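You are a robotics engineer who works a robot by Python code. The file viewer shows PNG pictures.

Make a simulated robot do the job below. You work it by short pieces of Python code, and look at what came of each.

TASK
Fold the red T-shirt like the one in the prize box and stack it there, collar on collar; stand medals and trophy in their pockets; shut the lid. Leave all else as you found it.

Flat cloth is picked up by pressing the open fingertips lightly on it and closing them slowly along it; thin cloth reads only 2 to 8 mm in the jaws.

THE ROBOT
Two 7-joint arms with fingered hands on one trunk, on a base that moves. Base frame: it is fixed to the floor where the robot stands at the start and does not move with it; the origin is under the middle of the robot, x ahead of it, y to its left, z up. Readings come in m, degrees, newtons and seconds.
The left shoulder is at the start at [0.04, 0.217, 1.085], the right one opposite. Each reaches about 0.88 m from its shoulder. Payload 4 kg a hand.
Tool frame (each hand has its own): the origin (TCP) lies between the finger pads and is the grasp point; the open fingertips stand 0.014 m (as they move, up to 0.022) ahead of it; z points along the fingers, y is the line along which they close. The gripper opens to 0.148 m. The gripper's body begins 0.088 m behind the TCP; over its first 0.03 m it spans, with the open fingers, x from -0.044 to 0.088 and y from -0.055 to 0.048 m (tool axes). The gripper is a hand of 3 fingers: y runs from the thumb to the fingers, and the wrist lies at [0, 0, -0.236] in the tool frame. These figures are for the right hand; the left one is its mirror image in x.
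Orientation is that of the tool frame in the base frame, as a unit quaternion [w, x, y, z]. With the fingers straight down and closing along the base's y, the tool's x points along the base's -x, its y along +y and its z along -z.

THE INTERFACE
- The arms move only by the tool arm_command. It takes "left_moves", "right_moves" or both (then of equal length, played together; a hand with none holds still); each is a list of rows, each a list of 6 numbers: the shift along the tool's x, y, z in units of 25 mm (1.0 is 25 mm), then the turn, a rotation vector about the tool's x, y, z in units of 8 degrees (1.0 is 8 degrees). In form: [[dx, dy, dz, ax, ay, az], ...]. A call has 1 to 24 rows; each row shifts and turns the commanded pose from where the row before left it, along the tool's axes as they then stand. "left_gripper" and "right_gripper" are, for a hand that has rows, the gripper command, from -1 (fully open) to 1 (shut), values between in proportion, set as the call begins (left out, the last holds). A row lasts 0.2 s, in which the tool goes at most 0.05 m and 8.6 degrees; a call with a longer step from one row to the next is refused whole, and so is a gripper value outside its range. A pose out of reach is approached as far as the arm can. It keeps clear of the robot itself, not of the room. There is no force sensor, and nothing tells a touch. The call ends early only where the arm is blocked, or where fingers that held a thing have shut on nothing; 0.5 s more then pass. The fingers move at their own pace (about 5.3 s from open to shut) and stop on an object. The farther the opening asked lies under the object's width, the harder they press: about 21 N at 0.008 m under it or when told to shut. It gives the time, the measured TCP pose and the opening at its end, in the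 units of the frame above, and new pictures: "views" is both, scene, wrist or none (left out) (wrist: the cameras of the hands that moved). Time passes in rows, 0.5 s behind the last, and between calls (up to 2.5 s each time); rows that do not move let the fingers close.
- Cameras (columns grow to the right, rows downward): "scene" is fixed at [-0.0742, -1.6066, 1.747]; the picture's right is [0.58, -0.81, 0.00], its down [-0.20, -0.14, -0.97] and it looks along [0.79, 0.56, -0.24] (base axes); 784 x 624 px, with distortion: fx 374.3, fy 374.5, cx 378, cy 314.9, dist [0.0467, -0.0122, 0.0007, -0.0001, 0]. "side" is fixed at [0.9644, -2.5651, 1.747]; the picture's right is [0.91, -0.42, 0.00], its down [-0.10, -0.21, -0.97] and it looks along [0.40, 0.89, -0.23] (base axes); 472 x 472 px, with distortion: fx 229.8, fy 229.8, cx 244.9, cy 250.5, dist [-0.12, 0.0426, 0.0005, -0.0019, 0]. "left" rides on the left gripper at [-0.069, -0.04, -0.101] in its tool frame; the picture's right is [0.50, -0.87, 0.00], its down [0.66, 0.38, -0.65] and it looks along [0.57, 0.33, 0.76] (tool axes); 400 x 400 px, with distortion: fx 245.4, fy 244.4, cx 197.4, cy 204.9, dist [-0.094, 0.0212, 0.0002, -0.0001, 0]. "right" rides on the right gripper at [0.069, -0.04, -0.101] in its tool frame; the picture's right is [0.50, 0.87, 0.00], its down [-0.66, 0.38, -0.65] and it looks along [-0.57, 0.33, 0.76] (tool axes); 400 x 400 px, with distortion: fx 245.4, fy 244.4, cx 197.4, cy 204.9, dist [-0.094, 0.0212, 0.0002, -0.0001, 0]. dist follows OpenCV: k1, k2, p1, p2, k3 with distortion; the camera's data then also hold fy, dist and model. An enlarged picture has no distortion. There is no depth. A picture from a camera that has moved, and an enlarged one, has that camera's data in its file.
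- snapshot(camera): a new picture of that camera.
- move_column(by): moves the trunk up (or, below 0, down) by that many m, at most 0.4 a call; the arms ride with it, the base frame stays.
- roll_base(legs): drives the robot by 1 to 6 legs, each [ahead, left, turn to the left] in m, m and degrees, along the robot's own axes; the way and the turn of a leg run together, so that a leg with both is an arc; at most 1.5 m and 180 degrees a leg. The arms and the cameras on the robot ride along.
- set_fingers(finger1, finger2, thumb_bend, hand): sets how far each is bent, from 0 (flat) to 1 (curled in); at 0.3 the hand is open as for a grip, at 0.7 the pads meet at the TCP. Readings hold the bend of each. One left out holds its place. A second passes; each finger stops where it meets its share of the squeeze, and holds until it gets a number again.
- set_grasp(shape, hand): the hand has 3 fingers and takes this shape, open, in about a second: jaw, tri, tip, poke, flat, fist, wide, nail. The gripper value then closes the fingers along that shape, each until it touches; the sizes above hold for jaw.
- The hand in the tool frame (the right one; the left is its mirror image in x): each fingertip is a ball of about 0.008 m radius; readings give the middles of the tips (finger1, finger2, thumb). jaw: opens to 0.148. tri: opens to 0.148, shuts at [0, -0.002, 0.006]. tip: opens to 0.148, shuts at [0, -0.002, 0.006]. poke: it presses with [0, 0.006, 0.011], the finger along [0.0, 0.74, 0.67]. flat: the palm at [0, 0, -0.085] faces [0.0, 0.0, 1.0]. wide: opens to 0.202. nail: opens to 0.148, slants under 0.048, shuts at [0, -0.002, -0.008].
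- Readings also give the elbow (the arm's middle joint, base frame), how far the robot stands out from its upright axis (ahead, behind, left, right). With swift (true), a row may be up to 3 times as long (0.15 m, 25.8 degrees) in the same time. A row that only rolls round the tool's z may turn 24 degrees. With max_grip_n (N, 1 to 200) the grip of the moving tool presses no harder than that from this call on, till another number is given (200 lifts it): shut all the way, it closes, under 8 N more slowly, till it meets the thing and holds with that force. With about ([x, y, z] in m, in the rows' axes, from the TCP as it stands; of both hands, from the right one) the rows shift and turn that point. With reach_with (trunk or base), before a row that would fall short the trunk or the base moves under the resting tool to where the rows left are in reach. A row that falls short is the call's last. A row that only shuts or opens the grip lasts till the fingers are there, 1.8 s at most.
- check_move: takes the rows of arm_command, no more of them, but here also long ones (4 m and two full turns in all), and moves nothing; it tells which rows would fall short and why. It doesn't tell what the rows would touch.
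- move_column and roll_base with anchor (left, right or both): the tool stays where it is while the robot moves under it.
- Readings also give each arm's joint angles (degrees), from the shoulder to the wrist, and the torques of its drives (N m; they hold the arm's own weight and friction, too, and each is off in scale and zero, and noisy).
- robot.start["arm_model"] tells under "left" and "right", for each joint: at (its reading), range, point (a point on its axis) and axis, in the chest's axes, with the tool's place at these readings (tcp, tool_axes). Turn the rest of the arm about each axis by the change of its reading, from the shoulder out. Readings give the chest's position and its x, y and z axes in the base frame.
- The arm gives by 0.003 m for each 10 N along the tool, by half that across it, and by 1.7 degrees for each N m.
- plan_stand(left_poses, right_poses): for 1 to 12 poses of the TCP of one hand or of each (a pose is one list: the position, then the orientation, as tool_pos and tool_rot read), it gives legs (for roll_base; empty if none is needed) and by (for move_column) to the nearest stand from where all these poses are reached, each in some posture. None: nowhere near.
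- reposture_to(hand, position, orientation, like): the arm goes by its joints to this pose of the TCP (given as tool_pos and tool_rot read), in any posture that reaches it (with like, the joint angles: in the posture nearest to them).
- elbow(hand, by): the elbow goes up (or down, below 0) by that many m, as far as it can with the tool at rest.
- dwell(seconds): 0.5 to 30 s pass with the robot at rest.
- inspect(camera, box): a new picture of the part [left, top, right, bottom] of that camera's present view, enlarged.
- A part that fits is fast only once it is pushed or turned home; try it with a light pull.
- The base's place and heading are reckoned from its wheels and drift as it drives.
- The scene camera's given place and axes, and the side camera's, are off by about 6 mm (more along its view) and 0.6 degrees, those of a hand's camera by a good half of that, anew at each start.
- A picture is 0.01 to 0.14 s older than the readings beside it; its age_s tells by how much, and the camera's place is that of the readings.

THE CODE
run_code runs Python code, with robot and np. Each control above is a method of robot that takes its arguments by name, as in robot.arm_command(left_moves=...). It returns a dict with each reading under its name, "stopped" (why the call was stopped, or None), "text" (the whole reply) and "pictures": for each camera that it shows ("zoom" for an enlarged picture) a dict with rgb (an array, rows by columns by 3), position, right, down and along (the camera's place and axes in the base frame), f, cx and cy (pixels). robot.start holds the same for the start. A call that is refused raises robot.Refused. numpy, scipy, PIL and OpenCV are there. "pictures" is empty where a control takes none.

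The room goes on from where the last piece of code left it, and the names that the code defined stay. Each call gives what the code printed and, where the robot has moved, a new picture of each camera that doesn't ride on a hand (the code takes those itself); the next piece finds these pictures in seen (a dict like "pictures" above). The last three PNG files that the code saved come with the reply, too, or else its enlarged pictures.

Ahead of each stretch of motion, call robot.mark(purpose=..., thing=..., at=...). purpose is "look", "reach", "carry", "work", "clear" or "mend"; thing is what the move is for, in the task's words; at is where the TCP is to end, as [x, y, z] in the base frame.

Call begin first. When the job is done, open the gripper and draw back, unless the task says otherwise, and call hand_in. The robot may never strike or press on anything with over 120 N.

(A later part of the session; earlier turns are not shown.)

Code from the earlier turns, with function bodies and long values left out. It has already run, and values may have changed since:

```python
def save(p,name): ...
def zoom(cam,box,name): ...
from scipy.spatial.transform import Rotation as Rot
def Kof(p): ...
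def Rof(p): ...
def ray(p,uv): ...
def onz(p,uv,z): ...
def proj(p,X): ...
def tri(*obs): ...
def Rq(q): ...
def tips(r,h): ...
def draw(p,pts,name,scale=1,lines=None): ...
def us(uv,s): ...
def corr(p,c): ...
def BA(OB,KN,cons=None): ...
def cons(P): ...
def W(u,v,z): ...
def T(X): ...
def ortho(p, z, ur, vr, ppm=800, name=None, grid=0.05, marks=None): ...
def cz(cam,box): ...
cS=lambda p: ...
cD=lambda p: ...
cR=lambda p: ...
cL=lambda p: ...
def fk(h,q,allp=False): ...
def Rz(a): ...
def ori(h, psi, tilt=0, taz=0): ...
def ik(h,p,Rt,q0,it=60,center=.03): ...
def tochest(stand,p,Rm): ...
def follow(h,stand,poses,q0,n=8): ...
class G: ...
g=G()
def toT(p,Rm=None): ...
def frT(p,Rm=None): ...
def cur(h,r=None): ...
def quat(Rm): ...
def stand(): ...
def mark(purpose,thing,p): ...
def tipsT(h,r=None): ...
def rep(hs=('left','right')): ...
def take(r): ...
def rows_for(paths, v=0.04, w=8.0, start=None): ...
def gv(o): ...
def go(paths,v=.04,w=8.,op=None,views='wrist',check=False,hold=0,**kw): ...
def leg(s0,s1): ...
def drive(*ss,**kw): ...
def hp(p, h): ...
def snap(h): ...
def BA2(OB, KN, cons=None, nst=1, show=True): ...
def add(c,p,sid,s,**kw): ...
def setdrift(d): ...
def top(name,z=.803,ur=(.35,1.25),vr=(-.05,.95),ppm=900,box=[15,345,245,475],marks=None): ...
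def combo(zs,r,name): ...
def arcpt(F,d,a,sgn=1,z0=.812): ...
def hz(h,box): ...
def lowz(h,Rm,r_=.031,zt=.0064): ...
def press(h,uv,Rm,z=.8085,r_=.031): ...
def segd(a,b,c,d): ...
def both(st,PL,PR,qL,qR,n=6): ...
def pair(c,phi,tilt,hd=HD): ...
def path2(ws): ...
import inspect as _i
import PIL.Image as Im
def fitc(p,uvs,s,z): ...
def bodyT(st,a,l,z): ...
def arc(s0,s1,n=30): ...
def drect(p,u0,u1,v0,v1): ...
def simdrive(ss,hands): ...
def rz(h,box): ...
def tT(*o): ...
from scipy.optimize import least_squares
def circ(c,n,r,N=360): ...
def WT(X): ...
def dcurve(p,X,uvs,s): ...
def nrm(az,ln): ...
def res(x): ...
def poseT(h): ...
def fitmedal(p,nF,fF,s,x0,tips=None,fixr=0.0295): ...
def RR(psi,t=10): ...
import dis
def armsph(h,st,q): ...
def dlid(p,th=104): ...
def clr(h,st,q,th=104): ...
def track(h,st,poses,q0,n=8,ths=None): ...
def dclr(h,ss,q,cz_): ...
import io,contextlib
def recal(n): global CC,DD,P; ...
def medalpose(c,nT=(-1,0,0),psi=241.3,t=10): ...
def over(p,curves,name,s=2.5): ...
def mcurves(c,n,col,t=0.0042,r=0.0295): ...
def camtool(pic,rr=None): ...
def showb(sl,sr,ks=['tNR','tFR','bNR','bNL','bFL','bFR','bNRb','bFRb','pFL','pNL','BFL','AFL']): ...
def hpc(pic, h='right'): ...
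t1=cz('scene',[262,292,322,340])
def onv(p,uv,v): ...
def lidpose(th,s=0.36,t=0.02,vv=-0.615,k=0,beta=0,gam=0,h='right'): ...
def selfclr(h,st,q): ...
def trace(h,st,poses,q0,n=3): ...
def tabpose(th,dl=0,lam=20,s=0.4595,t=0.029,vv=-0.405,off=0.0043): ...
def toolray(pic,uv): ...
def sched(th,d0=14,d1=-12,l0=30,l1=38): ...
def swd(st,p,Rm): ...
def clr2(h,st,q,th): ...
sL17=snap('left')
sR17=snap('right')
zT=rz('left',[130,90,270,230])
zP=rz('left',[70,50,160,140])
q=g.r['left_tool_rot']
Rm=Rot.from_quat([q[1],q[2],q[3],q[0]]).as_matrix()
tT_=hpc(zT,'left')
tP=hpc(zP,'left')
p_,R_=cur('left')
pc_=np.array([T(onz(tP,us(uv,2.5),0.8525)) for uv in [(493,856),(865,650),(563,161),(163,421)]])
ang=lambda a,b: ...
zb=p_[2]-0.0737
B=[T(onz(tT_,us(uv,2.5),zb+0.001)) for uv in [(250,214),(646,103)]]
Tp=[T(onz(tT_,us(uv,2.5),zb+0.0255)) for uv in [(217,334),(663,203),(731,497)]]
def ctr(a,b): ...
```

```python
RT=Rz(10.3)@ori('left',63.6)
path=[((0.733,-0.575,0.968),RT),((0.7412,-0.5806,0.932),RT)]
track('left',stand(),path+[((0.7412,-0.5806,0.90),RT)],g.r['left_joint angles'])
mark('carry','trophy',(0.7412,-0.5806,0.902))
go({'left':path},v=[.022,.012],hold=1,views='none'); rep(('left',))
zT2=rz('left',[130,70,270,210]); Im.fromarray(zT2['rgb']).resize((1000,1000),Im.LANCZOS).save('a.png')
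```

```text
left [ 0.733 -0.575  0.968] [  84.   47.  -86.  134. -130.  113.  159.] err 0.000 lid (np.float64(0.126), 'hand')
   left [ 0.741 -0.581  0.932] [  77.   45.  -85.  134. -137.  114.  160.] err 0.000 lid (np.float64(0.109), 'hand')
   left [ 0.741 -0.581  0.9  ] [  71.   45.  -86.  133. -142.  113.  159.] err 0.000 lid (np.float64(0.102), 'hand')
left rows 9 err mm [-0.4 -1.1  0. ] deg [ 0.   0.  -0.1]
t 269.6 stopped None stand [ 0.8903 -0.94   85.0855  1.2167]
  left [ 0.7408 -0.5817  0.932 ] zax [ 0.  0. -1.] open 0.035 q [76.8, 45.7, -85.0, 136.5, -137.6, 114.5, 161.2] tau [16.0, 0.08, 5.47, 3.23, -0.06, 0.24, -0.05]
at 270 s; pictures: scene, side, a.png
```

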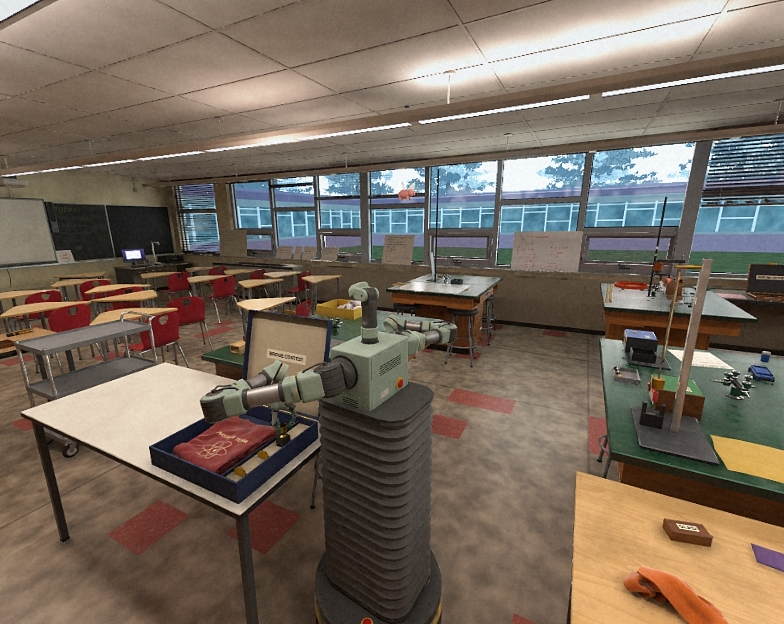

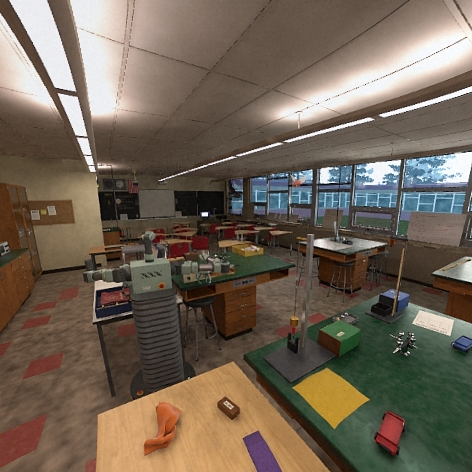

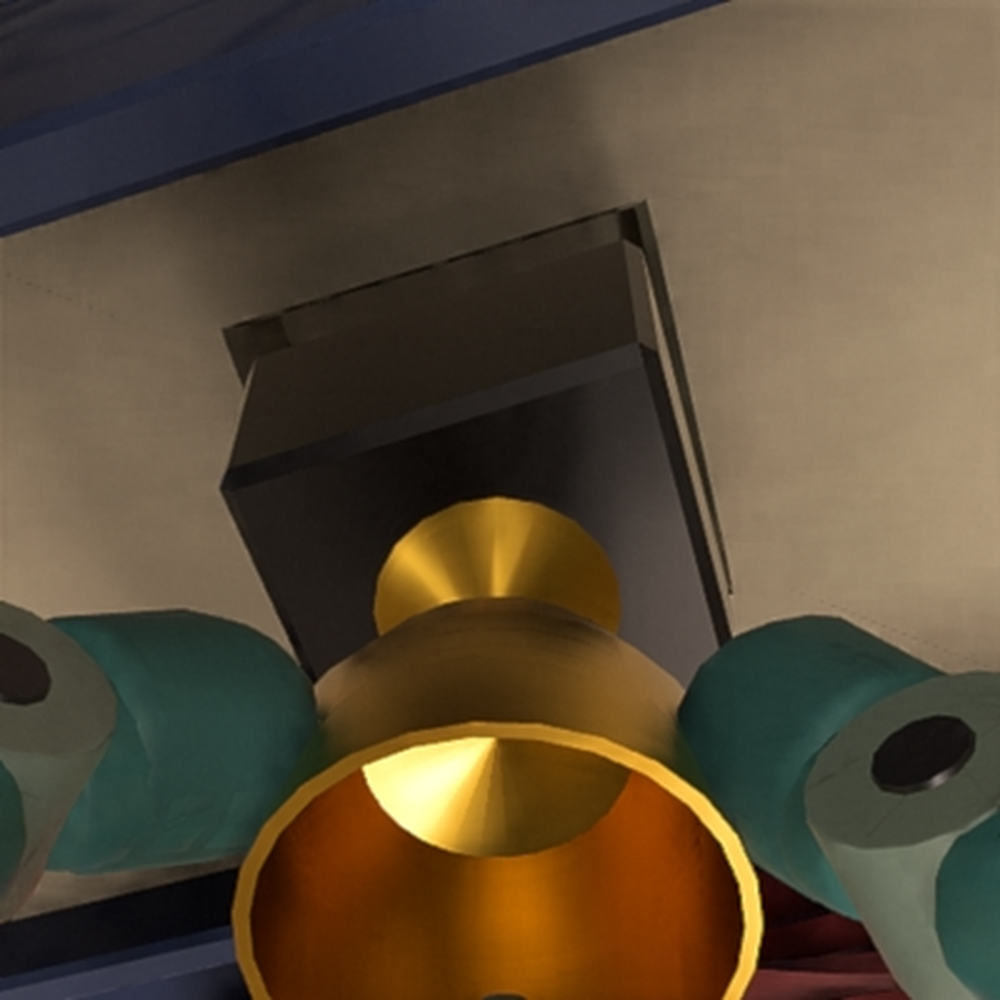

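```python
t2=hpc(zT2,'left'); p_,R_=cur('left'); zb=p_[2]-0.0737
pk_=np.array([T(onz(t2,us(uv,2.5),0.8525)) for uv in [(221,330),(646,200),(734,595)]]); print(pk_.round(4),ctr(pk_[0],pk_[1]),ang(pk_[0],pk_[1]))
B=[T(onz(t2,us(uv,2.5),zb+0.001)) for uv in [(248,362),(639,237)]]; Tp=[T(onz(t2,us(uv,2.5),zb+0.0255)) for uv in [(218,478),(655,338),(733,640)]]
print(np.round(B,4),ctr(*B),ang(*B),np.linalg.norm(B[1]-B[0])); print(np.round(Tp,4),ctr(*Tp[:2]),ang(Tp[0],Tp[1]),ang(Tp[1],Tp[2]))
```

```text
[[ 0.764  -0.606   0.8525]
 [ 0.7175 -0.6063  0.8525]
 [ 0.7172 -0.5599  0.8525]] [ 0.7406 -0.583 ] -179.63456600089523
[[ 0.7608 -0.6043  0.8593]
 [ 0.719  -0.6052  0.8593]] [ 0.7394 -0.5838] -178.70010904909478 0.041827608322531434
[[ 0.7614 -0.6029  0.8838]
 [ 0.7193 -0.6044  0.8838]
 [ 0.7183 -0.5727  0.8838]] [ 0.7396 -0.5827] -177.95952503411243 91.82458477777004
at 270 s; pictures: none, as the robot has not moved
```

```python
RT2=Rz(-1.2)@RT
go({'left':[((0.7423,-0.5802,0.927),RT2),((0.7423,-0.5802,0.916),RT2)]},v=[.004,.005],views='none'); rep(('left',))
p_,_=cur('left')
if p_[2]-0.916<0.0015:
    go({'left':[((0.7423,-0.5802,0.9045),RT2),((0.7423,-0.5802,0.8995),RT2)]},v=[.005,.0025],views='none'); rep(('left',))
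zT3=rz('left',[130,70,270,210]); Im.fromarray(zT3['rgb']).resize((1000,1000),Im.LANCZOS).save('a.png')
```

```text
left rows 5 err mm [-0.3 -0.3 -0.3] deg [ 0.   0.  -0.1]
t 271.0 stopped None stand [ 0.8903 -0.94   85.0855  1.2167]
  left [ 0.742  -0.5805  0.9157] zax [ 0.  0. -1.] open 0.0353 q [75.0, 45.4, -86.4, 135.5, -139.7, 113.0, 160.3] tau [16.14, 0.03, 5.26, 3.01, -0.12, 0.23, -0.03]
left rows 5 err mm [-0.6 -1.1  0.6] deg [ 0.   0.  -0.1]
t 272.7 stopped None stand [ 0.8903 -0.94   85.0855  1.2167]
  left [ 0.7417 -0.5813  0.9001] zax [ 0.  0. -1.] open 0.0353 q [73.0, 45.4, -87.5, 134.9, -141.8, 111.7, 160.5] tau [15.58, 1.29, 5.34, 3.98, 0.05, 0.38, -0.04]
at 273 s; pictures: scene, side, a.png
```

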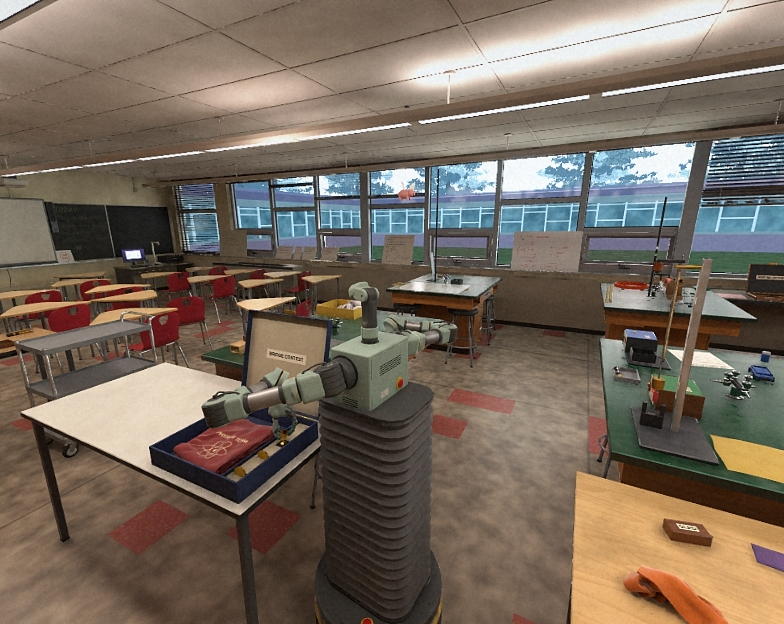

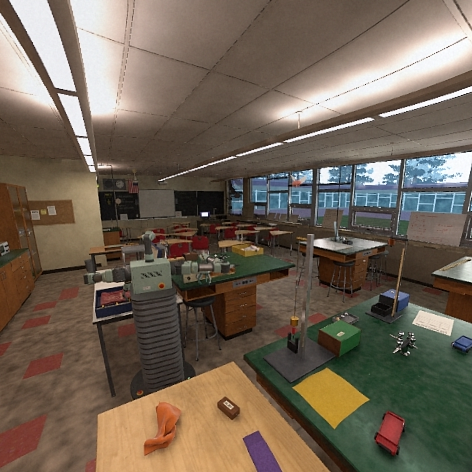

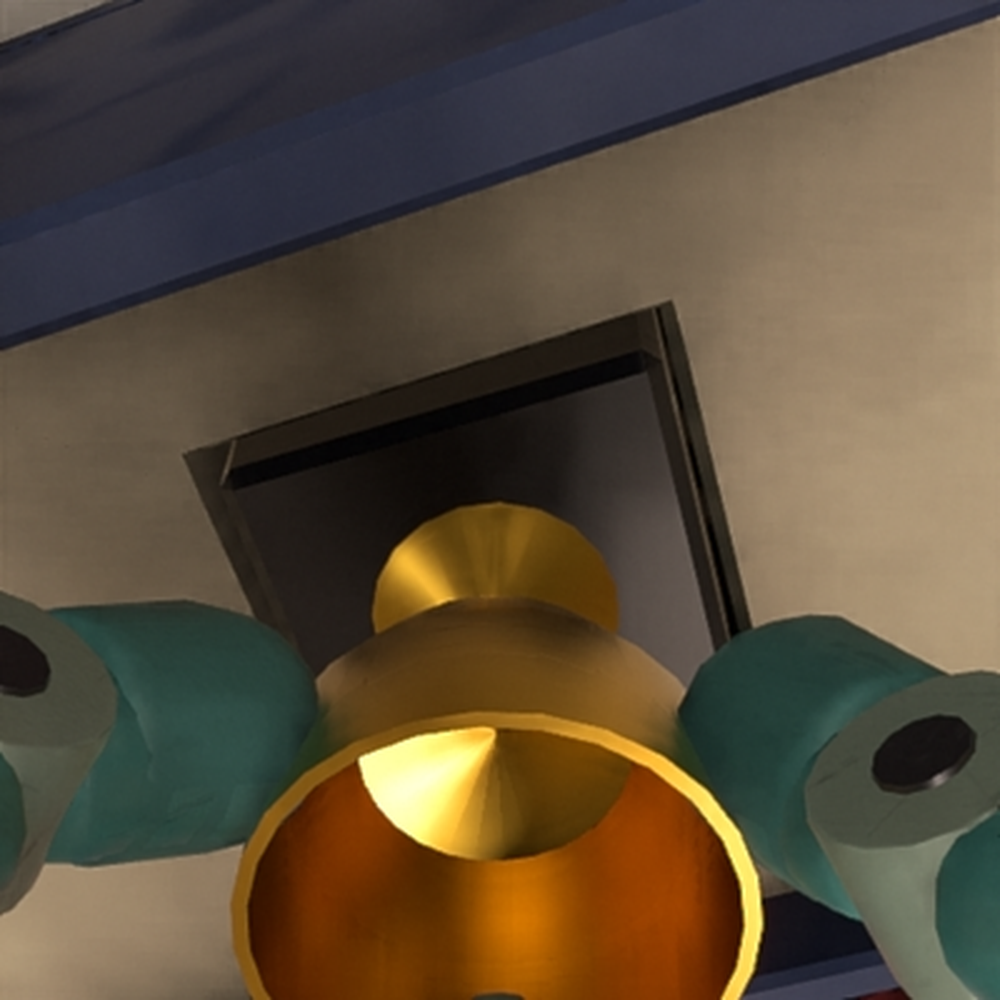

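```python
st=stand(); print(st)
pt,Rt=tabpose(104,*sched(104)); hov=pt-0.05*Rt[:,2]; print(pt,hov,Rt[:,2])
def slerp(A,B,t): return Rot.from_rotvec(Rot.from_matrix(B@A.T).as_rotvec()*t).as_matrix()@A
up=[((0.7423,-0.578,0.945),RT2),((0.77,-0.51,1.13),slerp(RT2,Rt,0.35)),((0.88,-0.45,1.33),slerp(RT2,Rt,0.75)),((0.97,-0.435,1.385),Rt),(hov,Rt)]
q=track('left',st,up+[(pt,Rt)],g.r['left_joint angles'])
s=io.StringIO()
go({'left':up+[(pt,Rt)]},v=.045,check=True)
```

```text
(np.float64(0.890344761033593), np.float64(-0.9400279077225359), np.float64(85.08545181459691), 1.2167)
[ 1.0476 -0.408   1.328 ] [ 1.0476 -0.433   1.3713] [ 0.     0.5   -0.866]
   left [ 0.742 -0.578  0.945] [  79.   45.  -85.  134. -135.  114.  158.] err 0.000 lid (np.float64(0.104), 'hand')
   left [ 0.77 -0.51  1.13] [ 113.   38.  -90.  121. -116.  114.  148.] err 0.000 lid (np.float64(0.113), 'hand')
   left [ 0.88 -0.45  1.33] [ 137.   16.  -98.   84. -105.  115.  127.] err 0.000 lid (np.float64(0.071), 'hand')
   left [ 0.97  -0.435  1.385] [ 141.   -0. -100.   64. -104.  113.  119.] err 0.000 lid (np.float64(0.042), 'hand')
   left [ 1.048 -0.433  1.371] [ 139.  -14. -102.   47. -104.  114.  116.] err 0.000 lid (np.float64(0.027), 'hand')
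   left [ 1.048 -0.408  1.328] [ 134.  -12. -102.   52. -106.  109.  122.] err 0.000 lid (np.float64(-0.014), 'hand')
20 rows: every row is in reach
left fingertips at the last pose, as now bent (base frame): [[1.13, -0.293, 1.313], [1.127, -0.257, 1.334], [1.092, -0.277, 1.324]]
at 273 s; pictures: scene, side
```

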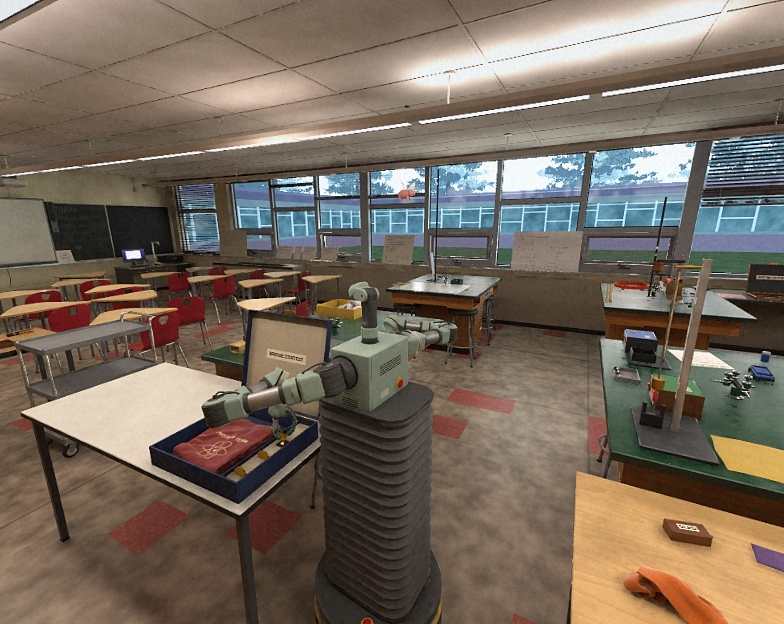

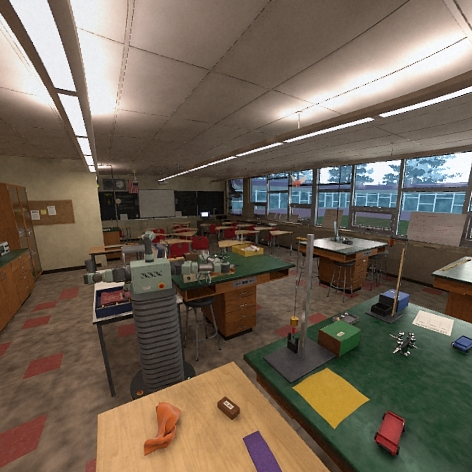

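```python
mark('clear','trophy',up[1][0])
go({'left':[((0.7420,-0.5806,0.9005),RT2)]},v=.004,op={'left':0.052},hold=3,views='none')
go({'left':up[:2]},v=[.015,.045],views='none'); rep(('left',))
sL18=snap('left'); Im.fromarray(sL18['rgb']).resize((960,960),Im.LANCZOS).save('a.png'); s18=hpc(sL18,'left')
z=cz('scene',[140,385,330,520]); Im.fromarray(z['rgb']).save('b.png')
```

```text
left rows 4 err mm [-0.6 -0.8 -0.3] deg [ 0.   0.  -0.1]
left rows 8 err mm [-1.1 -1.7  0. ] deg [ 0.1 -0.2 -0.1]
t 276.2 stopped None stand [ 0.8903 -0.94   85.0855  1.2171]
  left [ 0.7689 -0.5117  1.13  ] zax [-0.009  0.184 -0.983] open 0.0522 q [104.9, 38.7, -78.4, 123.7, -124.2, 126.7, 144.8] tau [17.96, -2.42, 5.54, -0.21, -0.16, 0.31, -0.1]
at 276 s; pictures: scene, side, a.png, b.png
```

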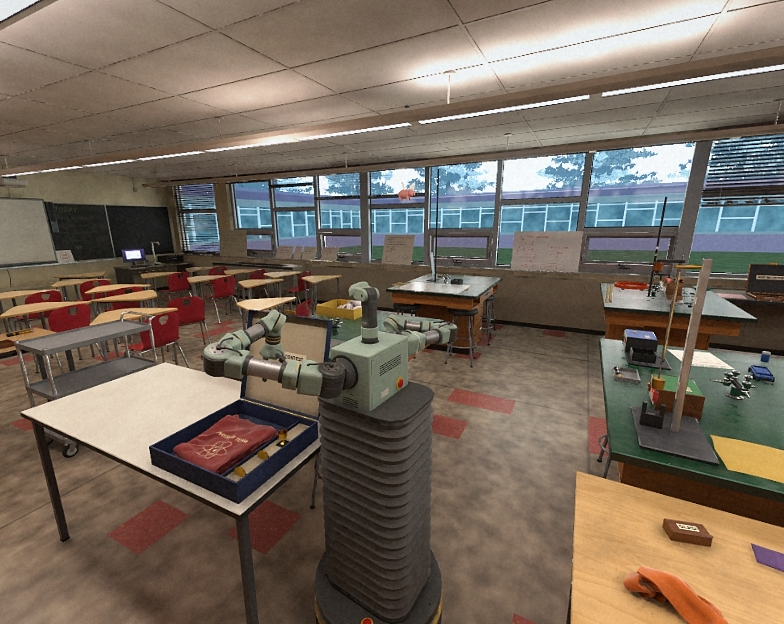

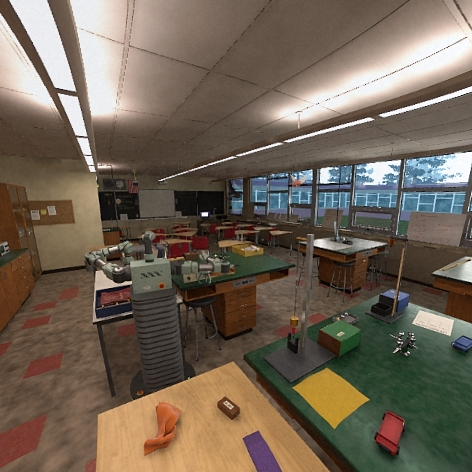

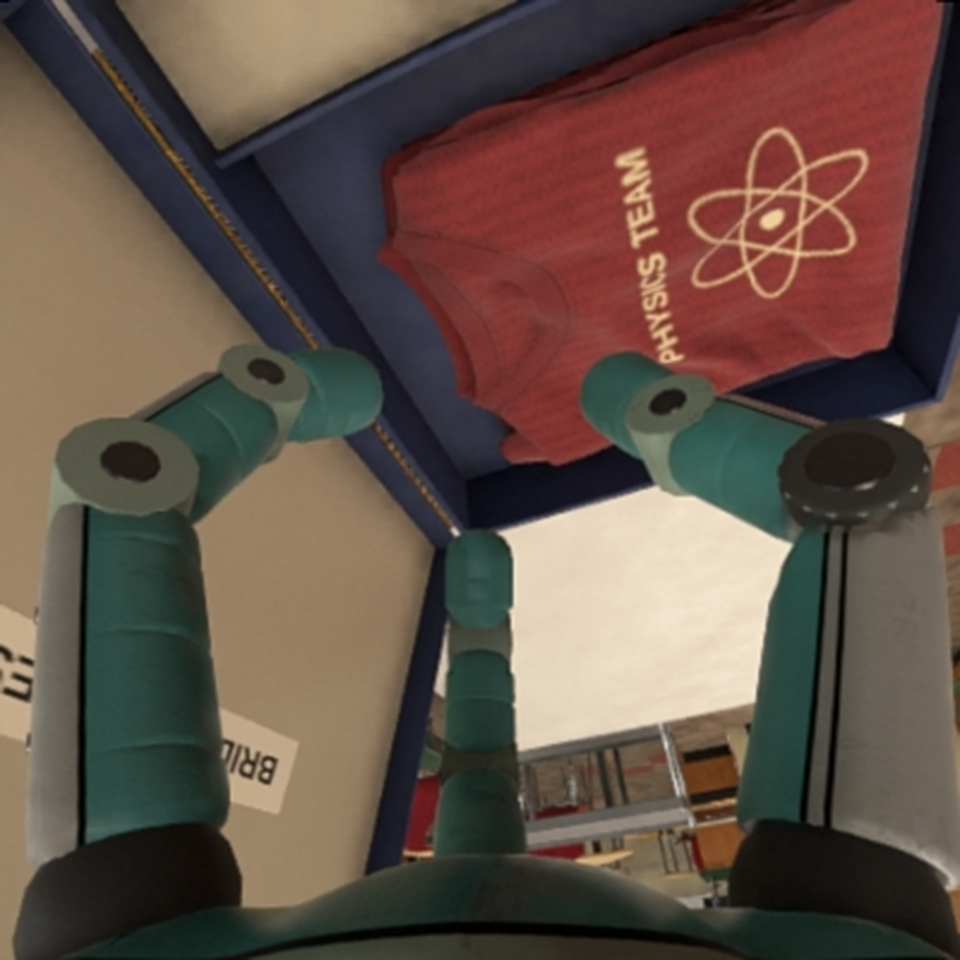

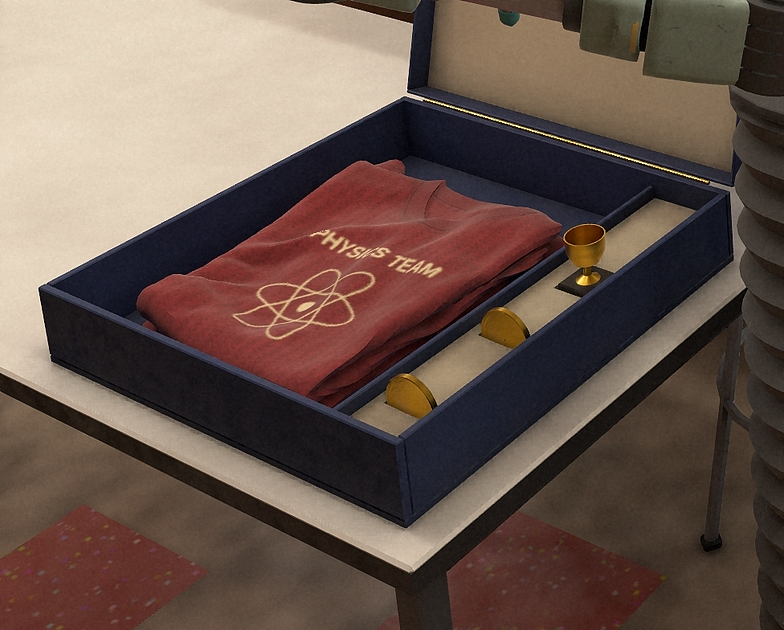

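```python
zsc=z
zH=rz('left',[20,0,170,150]); Im.fromarray(zH['rgb']).resize((1000,1000),Im.LANCZOS).save('a.png'); zHc=hpc(zH,'left')
q17=dict(sL17); q17['position']=np.array(sL17['position'])
s17=hp(sL17,'left')
obsH=[(s18,[(97,55),(200,190),(315,343),(380,428),(451,527)],2.4),(s17,[(5,436),(85,503),(240,632),(330,702),(420,772)],2.4),(zsc,[(424,100),(560,139),(709,181)],1)]
def resH(x,sel):
    X=np.array([[x[0]+x[2]*(v+0.39),v,x[1]] for v in np.linspace(-0.66,-0.12,40)])
    return np.concatenate([dcurve(obsH[i][0],X,obsH[i][1],obsH[i][2])*(1 if i<2 else 0.3) for i in sel]+[[x[2]/0.004]])
for sel in ((0,1),(0,1,2),(0,2),(1,2)):
    f=least_squares(resH,[0.906,0.885,0],args=(sel,),x_scale=[.001,.001,.01]); print(sel,f.x.round(4),f.fun.round(1))
```

```text
(0, 1) [ 0.902   0.8854 -0.0031] [ 1.  -0.1 -0.5 -1.   0.1  0.2 -0.2  0.2 -0.3  0.  -0.8]
(0, 1, 2) [ 0.9018  0.8858 -0.0031] [ 1.  -0.  -0.5 -1.   0.1  0.  -0.4  0.  -0.4 -0.1  0.4  0.5  0.8 -0.8]
(0, 2) [ 0.8998  0.8898 -0.003 ] [ 1.  -0.1 -0.5 -1.   0.1 -0.1 -0.1  0.2 -0.7]
(1, 2) [ 0.8715  0.9101 -0.0011] [ 0.4 -0.1  0.1 -0.4 -0.2 -0.2 -0.1  0.3 -0.3]
at 276 s; pictures: a.png
```

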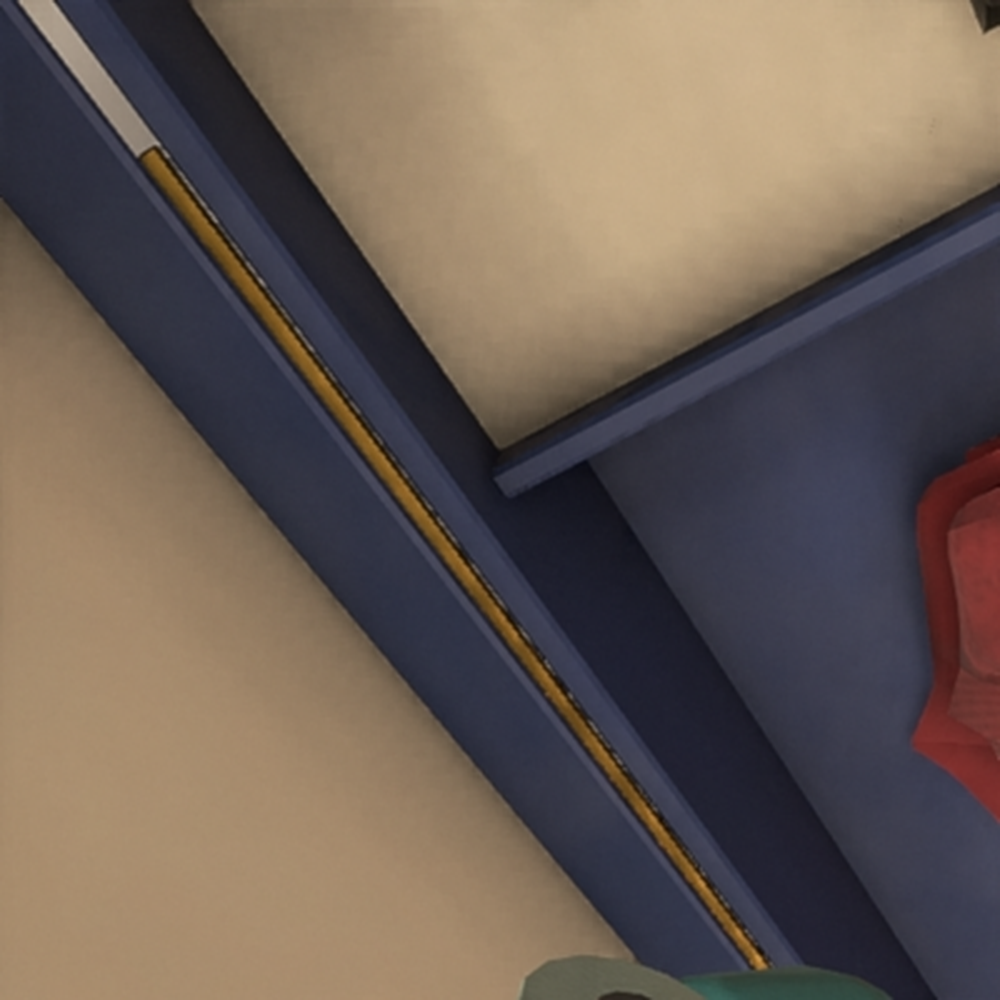

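```python
print([T(onz(zHc,us(uv,2.5),z)).round(4).tolist() for uv,z in [((57,0),0.882),((158,143),0.882),((150,153),0.884),((762,962),0.884),((95,0),0.882)]])
HU,HZ=0.9035,0.884
pt,Rt=tabpose(104,*sched(104)); hov=pt-0.045*Rt[:,2]
mark('reach','lid',pt)
go({'left':[up[2],up[3],(hov,Rt)]},v=[.045,.04,.025],op={'left':0.028},hold=1,views='none'); rep(('left',))
sL19=snap('left'); Im.fromarray(sL19['rgb']).resize((960,960),Im.LANCZOS).save('b.png'); s19=hpc(sL19,'left')
zL19=rz('left',[120,60,280,220]); Im.fromarray(zL19['rgb']).resize((1000,1000),Im.LANCZOS).save('a.png'); z19=hpc(zL19,'left')
```

```text
[[0.9019, -0.6233, 0.882], [0.9026, -0.6035, 0.882], [0.9041, -0.603, 0.884], [0.9025, -0.4144, 0.884], [0.8962, -0.6211, 0.882]]
left rows 14 err mm [-1.1 -1.7  0.5] deg [ 0.1 -0.  -0.2]
t 279.5 stopped None stand [ 0.8903 -0.94   85.0855  1.2171]
  left [ 1.046  -0.4322  1.3675] zax [ 0.002  0.502 -0.865] open 0.0266 q [133.4, -11.3, -86.9, 52.1, -125.0, 125.2, 114.8] tau [17.03, 4.76, 3.77, -1.5, -0.44, -0.11, -0.01]
at 279 s; pictures: scene, side, b.png, a.png
```

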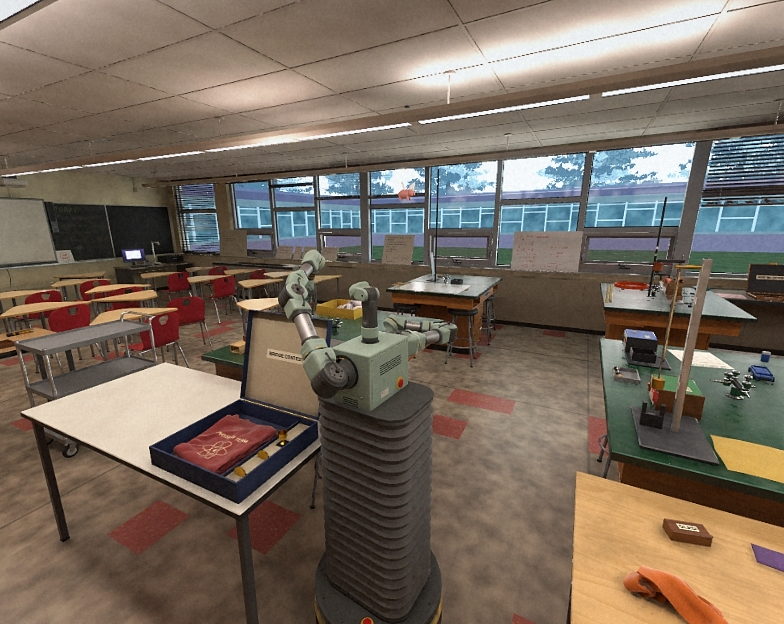

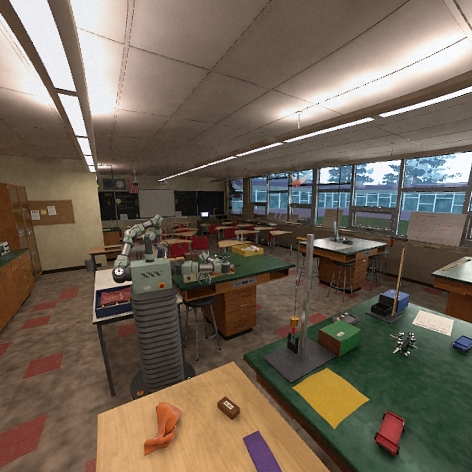

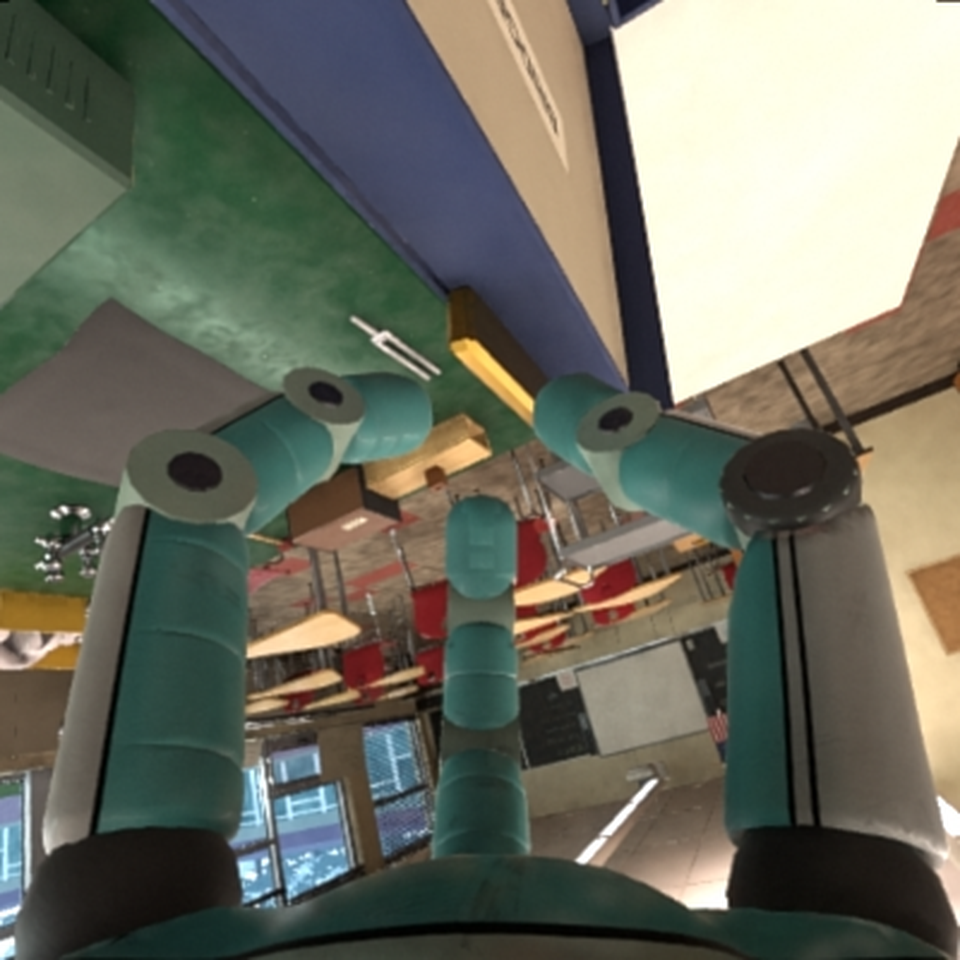

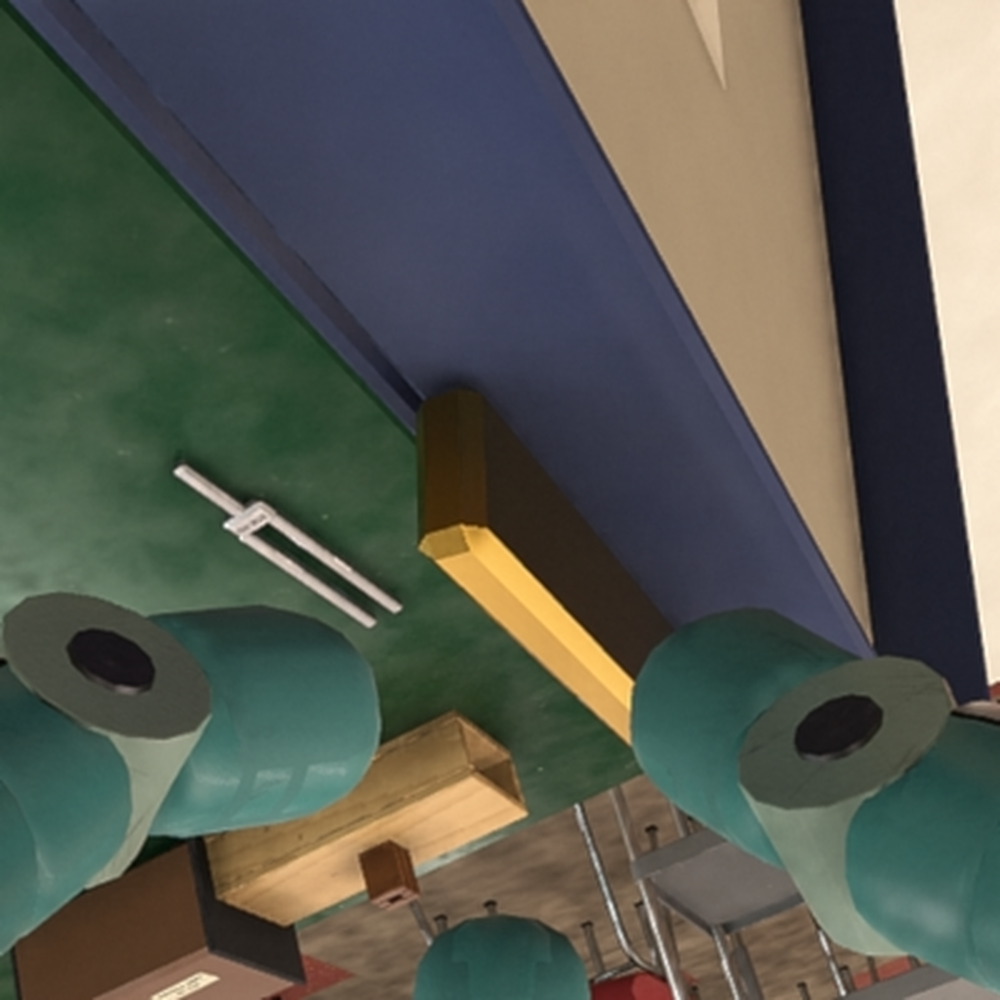

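```python
def st_of(X,th=104):
    a=np.radians(th); x=np.array([X[0]-HU,X[2]-HZ]); return np.array([x@[-np.cos(a),np.sin(a)],x@[np.sin(a),np.cos(a)],X[1]])
pts={'botIn':(482,395),'botOut':(420,403),'topIn':(487,527),'topOut':(418,545),'topEndIn':(465,524),'topEndOut':(428,535)}
for vv in (-0.423,-0.426,-0.429):
    print(vv,{k:st_of(onv(z19,us(uv,2.5),vv))[:2].round(4).tolist() for k,uv in pts.items()})
def ons(p,uv,s0):
    a=T(onz(p,uv,1.0)); b=T(np.array(p['position'])); sa,sb=st_of(a),st_of(b); t=(s0-sb[0])/(sa[0]-sb[0]); return sb+t*(sa-sb)
for s0 in (0.442,0.445):
    print(s0,'rim',[ons(z19,us(uv,2.5),s0)[1:].round(4).tolist() for uv in [(525,0),(700,335),(873,650)]],'outer',[ons(z19,us(uv,2.5),s0)[1:].round(4).tolist() for uv in [(5,0),(415,435)]],'tabroot',[ons(z19,us(uv,2.5),s0)[1:].round(4).tolist() for uv in [(482,395),(675,628),(420,403)]])
print('tri',tT((t1,(434,252)),(z19,us((487,527),2.5))))
t4=cz('scene',[262,280,322,328]); Im.fromarray(t4['rgb']).save('a.png'); print(proj(t4,WT(tipsT('left'))).round())
```

```text
-0.423 {'botIn': [0.4466, 0.0248], 'botOut': [0.4451, 0.0323], 'topIn': [0.4624, 0.0248], 'topOut': [0.4623, 0.0329], 'topEndIn': [0.4614, 0.0273], 'topEndOut': [0.4614, 0.0317]}
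-0.426 {'botIn': [0.4489, 0.0234], 'botOut': [0.4475, 0.0307], 'topIn': [0.4644, 0.0234], 'topOut': [0.4642, 0.0313], 'topEndIn': [0.4634, 0.0259], 'topEndOut': [0.4634, 0.0301]}
-0.429 {'botIn': [0.4513, 0.0221], 'botOut': [0.4498, 0.0292], 'topIn': [0.4664, 0.022], 'topOut': [0.4662, 0.0297], 'topEndIn': [0.4654, 0.0244], 'topEndOut': [0.4654, 0.0286]}
0.442 rim [[0.0024, -0.4609], [0.0027, -0.4155], [0.0021, -0.3302]] outer [[0.0384, -0.4796], [0.0377, -0.4141]] tabroot [[0.0275, -0.4172], [0.0268, -0.3526], [0.0343, -0.4192]]
0.445 rim [[0.0014, -0.4634], [0.0017, -0.4194], [0.0011, -0.3366]] outer [[0.0363, -0.4815], [0.0356, -0.418]] tabroot [[0.0258, -0.421], [0.0251, -0.3583], [0.0323, -0.4229]]
tri (array([ 1.0367, -0.431 ,  1.3336]), ([0.0008, 0.0008],))
[[500. 352.]
 [424. 294.]
 [401. 341.]]
at 279 s; pictures: a.png
```

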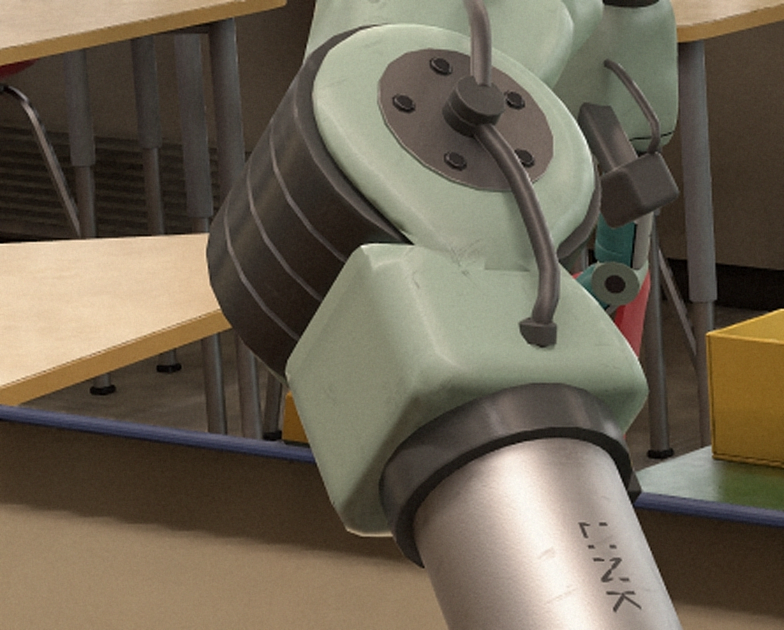

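```python
st=stand()
def tp(th,s=0.4575,t=0.028,vv=-0.409,off=0.0053,**k): return tabpose(th,*sched(th,**k),s=s,t=t,vv=vv,off=off)
for k in [dict(d0=14,d1=-12,l0=30,l1=38),dict(d0=8,d1=-6,l0=30,l1=32),dict(d0=8,d1=-8,l0=30,l1=30),dict(d0=5,d1=-5,l0=32,l1=32),dict(d0=10,d1=-10,l0=28,l1=28)]:
    ps=[tp(th,**k) for th in (104,90,70,50,30,15,0)]
    w,wa,sc,Q=trace('left',st,ps,g.r['left_joint angles'])
    print(k,'err %.3f %.1f'%(w,wa),'sw %.3f %.3f'%(swd(st,*ps[0]),swd(st,*ps[-1])),Q[0],Q[-1])
KS=dict(d0=9,d1=-8,l0=30,l1=30)
go({'left':[tp(th,**KS) for th in (104,91,78,65,52,39,26,13,0)]},v=.2,w=25,check=True)
```

```text
{'d0': 14, 'd1': -12, 'l0': 30, 'l1': 38} err 0.000 0.0 sw 0.598 0.589 [ 134.  -12. -101.   54. -106.  109.  123.] [ 32.  73. -66.  59. -11.  75.  28.]
{'d0': 8, 'd1': -6, 'l0': 30, 'l1': 32} err 0.000 0.0 sw 0.611 0.621 [ 135.  -16. -105.   47. -107.  114.  115.] [ 35.  65. -63.  42. -26.  97.  27.]
{'d0': 8, 'd1': -8, 'l0': 30, 'l1': 30} err 0.000 0.0 sw 0.611 0.624 [ 135.  -16. -105.   47. -107.  114.  115.] [ 37.  64. -63.  40. -31.  99.  27.]
{'d0': 5, 'd1': -5, 'l0': 32, 'l1': 32} err 0.000 0.0 sw 0.611 0.623 [ 135.  -18. -106.   48. -109.  114.  114.] [ 36.  64. -63.  41. -26.  98.  26.]
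{'d0': 10, 'd1': -10, 'l0': 28, 'l1': 28} err 0.000 0.0 sw 0.614 0.626 [ 134.  -16. -104.   46. -106.  114.  114.] [ 40.  64. -63.  38. -36. 102.  26.]
9 rows: every row is in reach
left fingertips at the last pose, as now bent (base frame): [[0.531, -0.345, 0.926], [0.51, -0.314, 0.928], [0.516, -0.33, 0.894]]
at 279 s; pictures: scene, side
```

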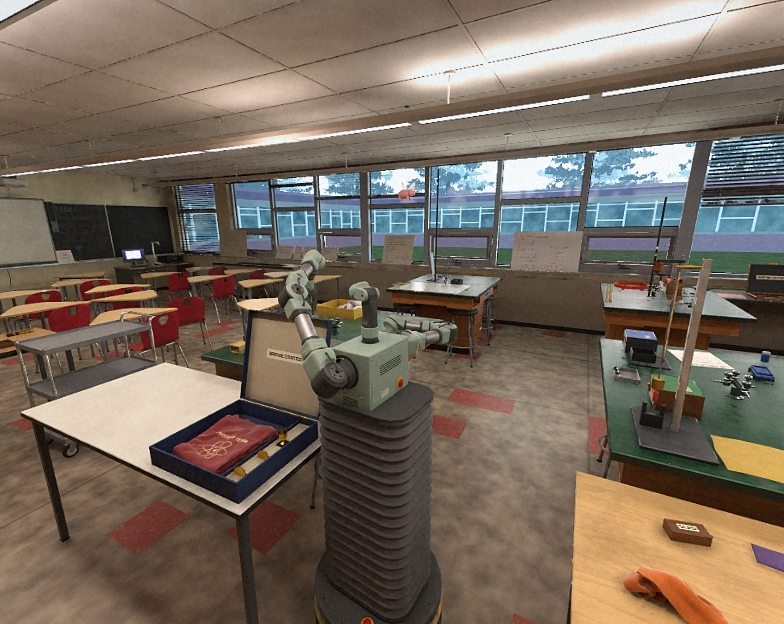

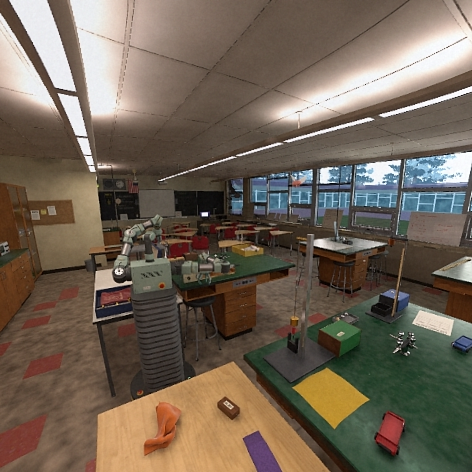

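```python
p0,R0=tp(104,s=0.459,**KS); mark('reach','lid',p0)
go({'left':[tp(104,s=0.478,vv=-0.414,**KS),(p0,R0)]},v=[.012,.007],views='none'); rep(('left',))
print([st_of(x).round(4).tolist() for x in tipsT('left')])
zL20=rz('left',[120,90,280,250]); Im.fromarray(zL20['rgb']).resize((1000,1000),Im.LANCZOS).save('a.png'); z20=hpc(zL20,'left')
```

```text
left rows 25 err mm [-3.  -1.   3.3] deg [ 0.1 -0.  -0.5]
t 286.1 stopped None stand [ 0.8902 -0.94   85.0855  1.2162]
  left [ 1.0444 -0.413   1.3306] zax [-0.071  0.502 -0.862] open 0.0269 q [130.4, -13.3, -90.7, 51.3, -126.4, 124.2, 112.7] tau [15.59, 1.46, 3.94, -0.23, 0.59, -0.16, 0.08]
[[0.4562, 0.042, -0.4265], [0.4728, 0.0387, -0.3935], [0.4584, 0.0082, -0.4094]]
at 286 s; pictures: scene, side, a.png
```

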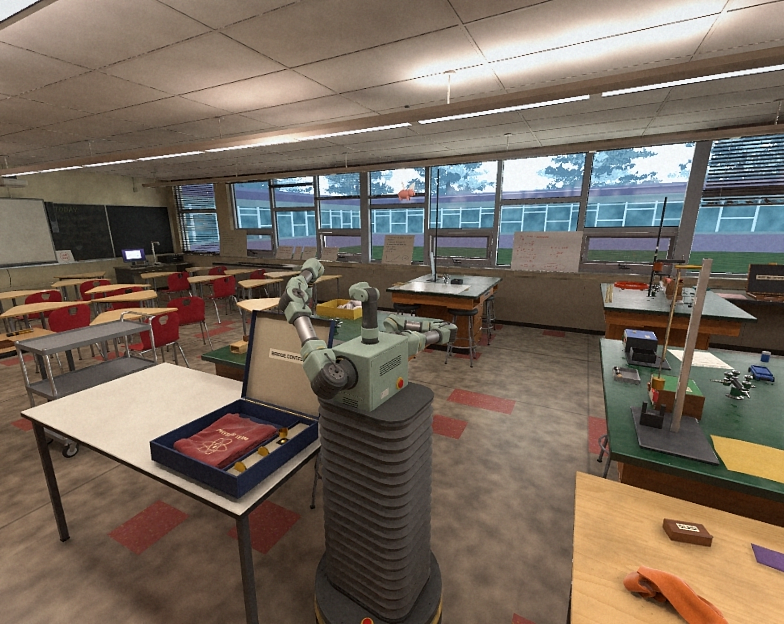

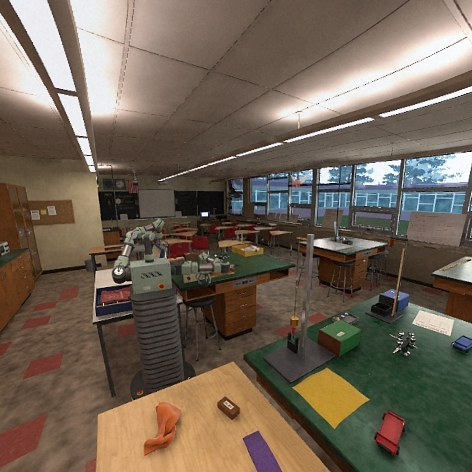

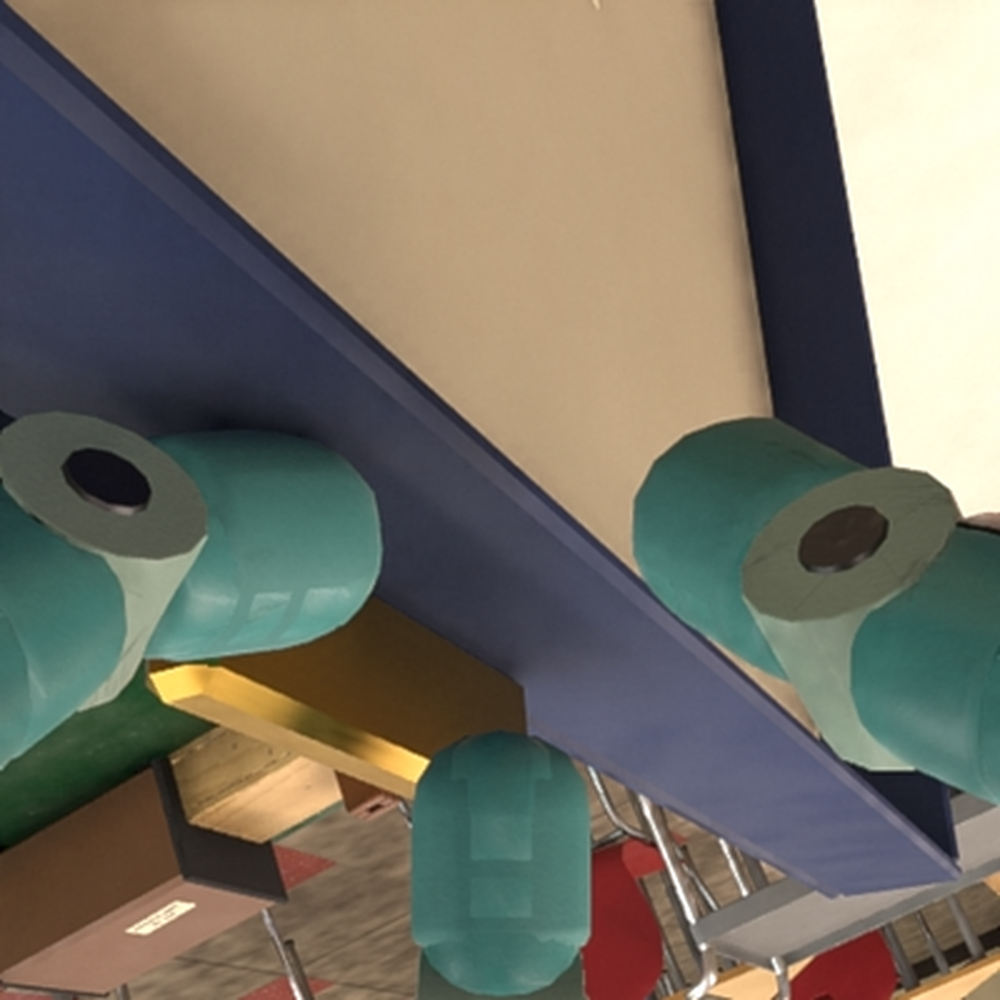

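```python
print(g.cmd); print(tp(104,s=0.478,vv=-0.414,**KS)); print(p0,R0)
print(g.r['text'][:300]); print(g.r['stopped'])
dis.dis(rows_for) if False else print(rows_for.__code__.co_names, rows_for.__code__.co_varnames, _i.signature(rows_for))
z=cz('scene',[140,385,330,520]); Im.fromarray(z['rgb']).save('b.png'); ztip=z
sL20=snap('left'); Im.fromarray(sL20['rgb']).resize((960,960),Im.LANCZOS).save('a.png')
zs2=cz('side',[80,225,200,345]); Im.fromarray(zs2['rgb']).resize((944,944),Im.LANCZOS).save('c.png')
```

```text
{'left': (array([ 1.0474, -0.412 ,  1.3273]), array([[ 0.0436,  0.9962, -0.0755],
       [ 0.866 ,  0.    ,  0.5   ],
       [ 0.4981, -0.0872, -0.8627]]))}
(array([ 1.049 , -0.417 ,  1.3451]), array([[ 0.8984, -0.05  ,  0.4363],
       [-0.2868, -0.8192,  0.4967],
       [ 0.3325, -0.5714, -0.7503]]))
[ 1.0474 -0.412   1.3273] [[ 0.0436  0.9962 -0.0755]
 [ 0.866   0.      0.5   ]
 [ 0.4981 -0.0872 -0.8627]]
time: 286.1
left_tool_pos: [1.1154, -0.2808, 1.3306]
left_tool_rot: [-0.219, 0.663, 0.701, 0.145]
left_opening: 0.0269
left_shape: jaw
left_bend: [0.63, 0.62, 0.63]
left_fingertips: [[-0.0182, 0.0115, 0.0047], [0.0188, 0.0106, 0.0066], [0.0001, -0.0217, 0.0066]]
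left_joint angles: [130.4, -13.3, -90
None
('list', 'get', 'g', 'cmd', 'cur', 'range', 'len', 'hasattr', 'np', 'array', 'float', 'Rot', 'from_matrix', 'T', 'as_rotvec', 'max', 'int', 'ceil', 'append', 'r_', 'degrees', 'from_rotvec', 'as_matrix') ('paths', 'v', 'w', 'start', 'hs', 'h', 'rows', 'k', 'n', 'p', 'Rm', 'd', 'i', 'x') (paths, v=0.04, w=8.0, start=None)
at 286 s; pictures: b.png, a.png, c.png
```

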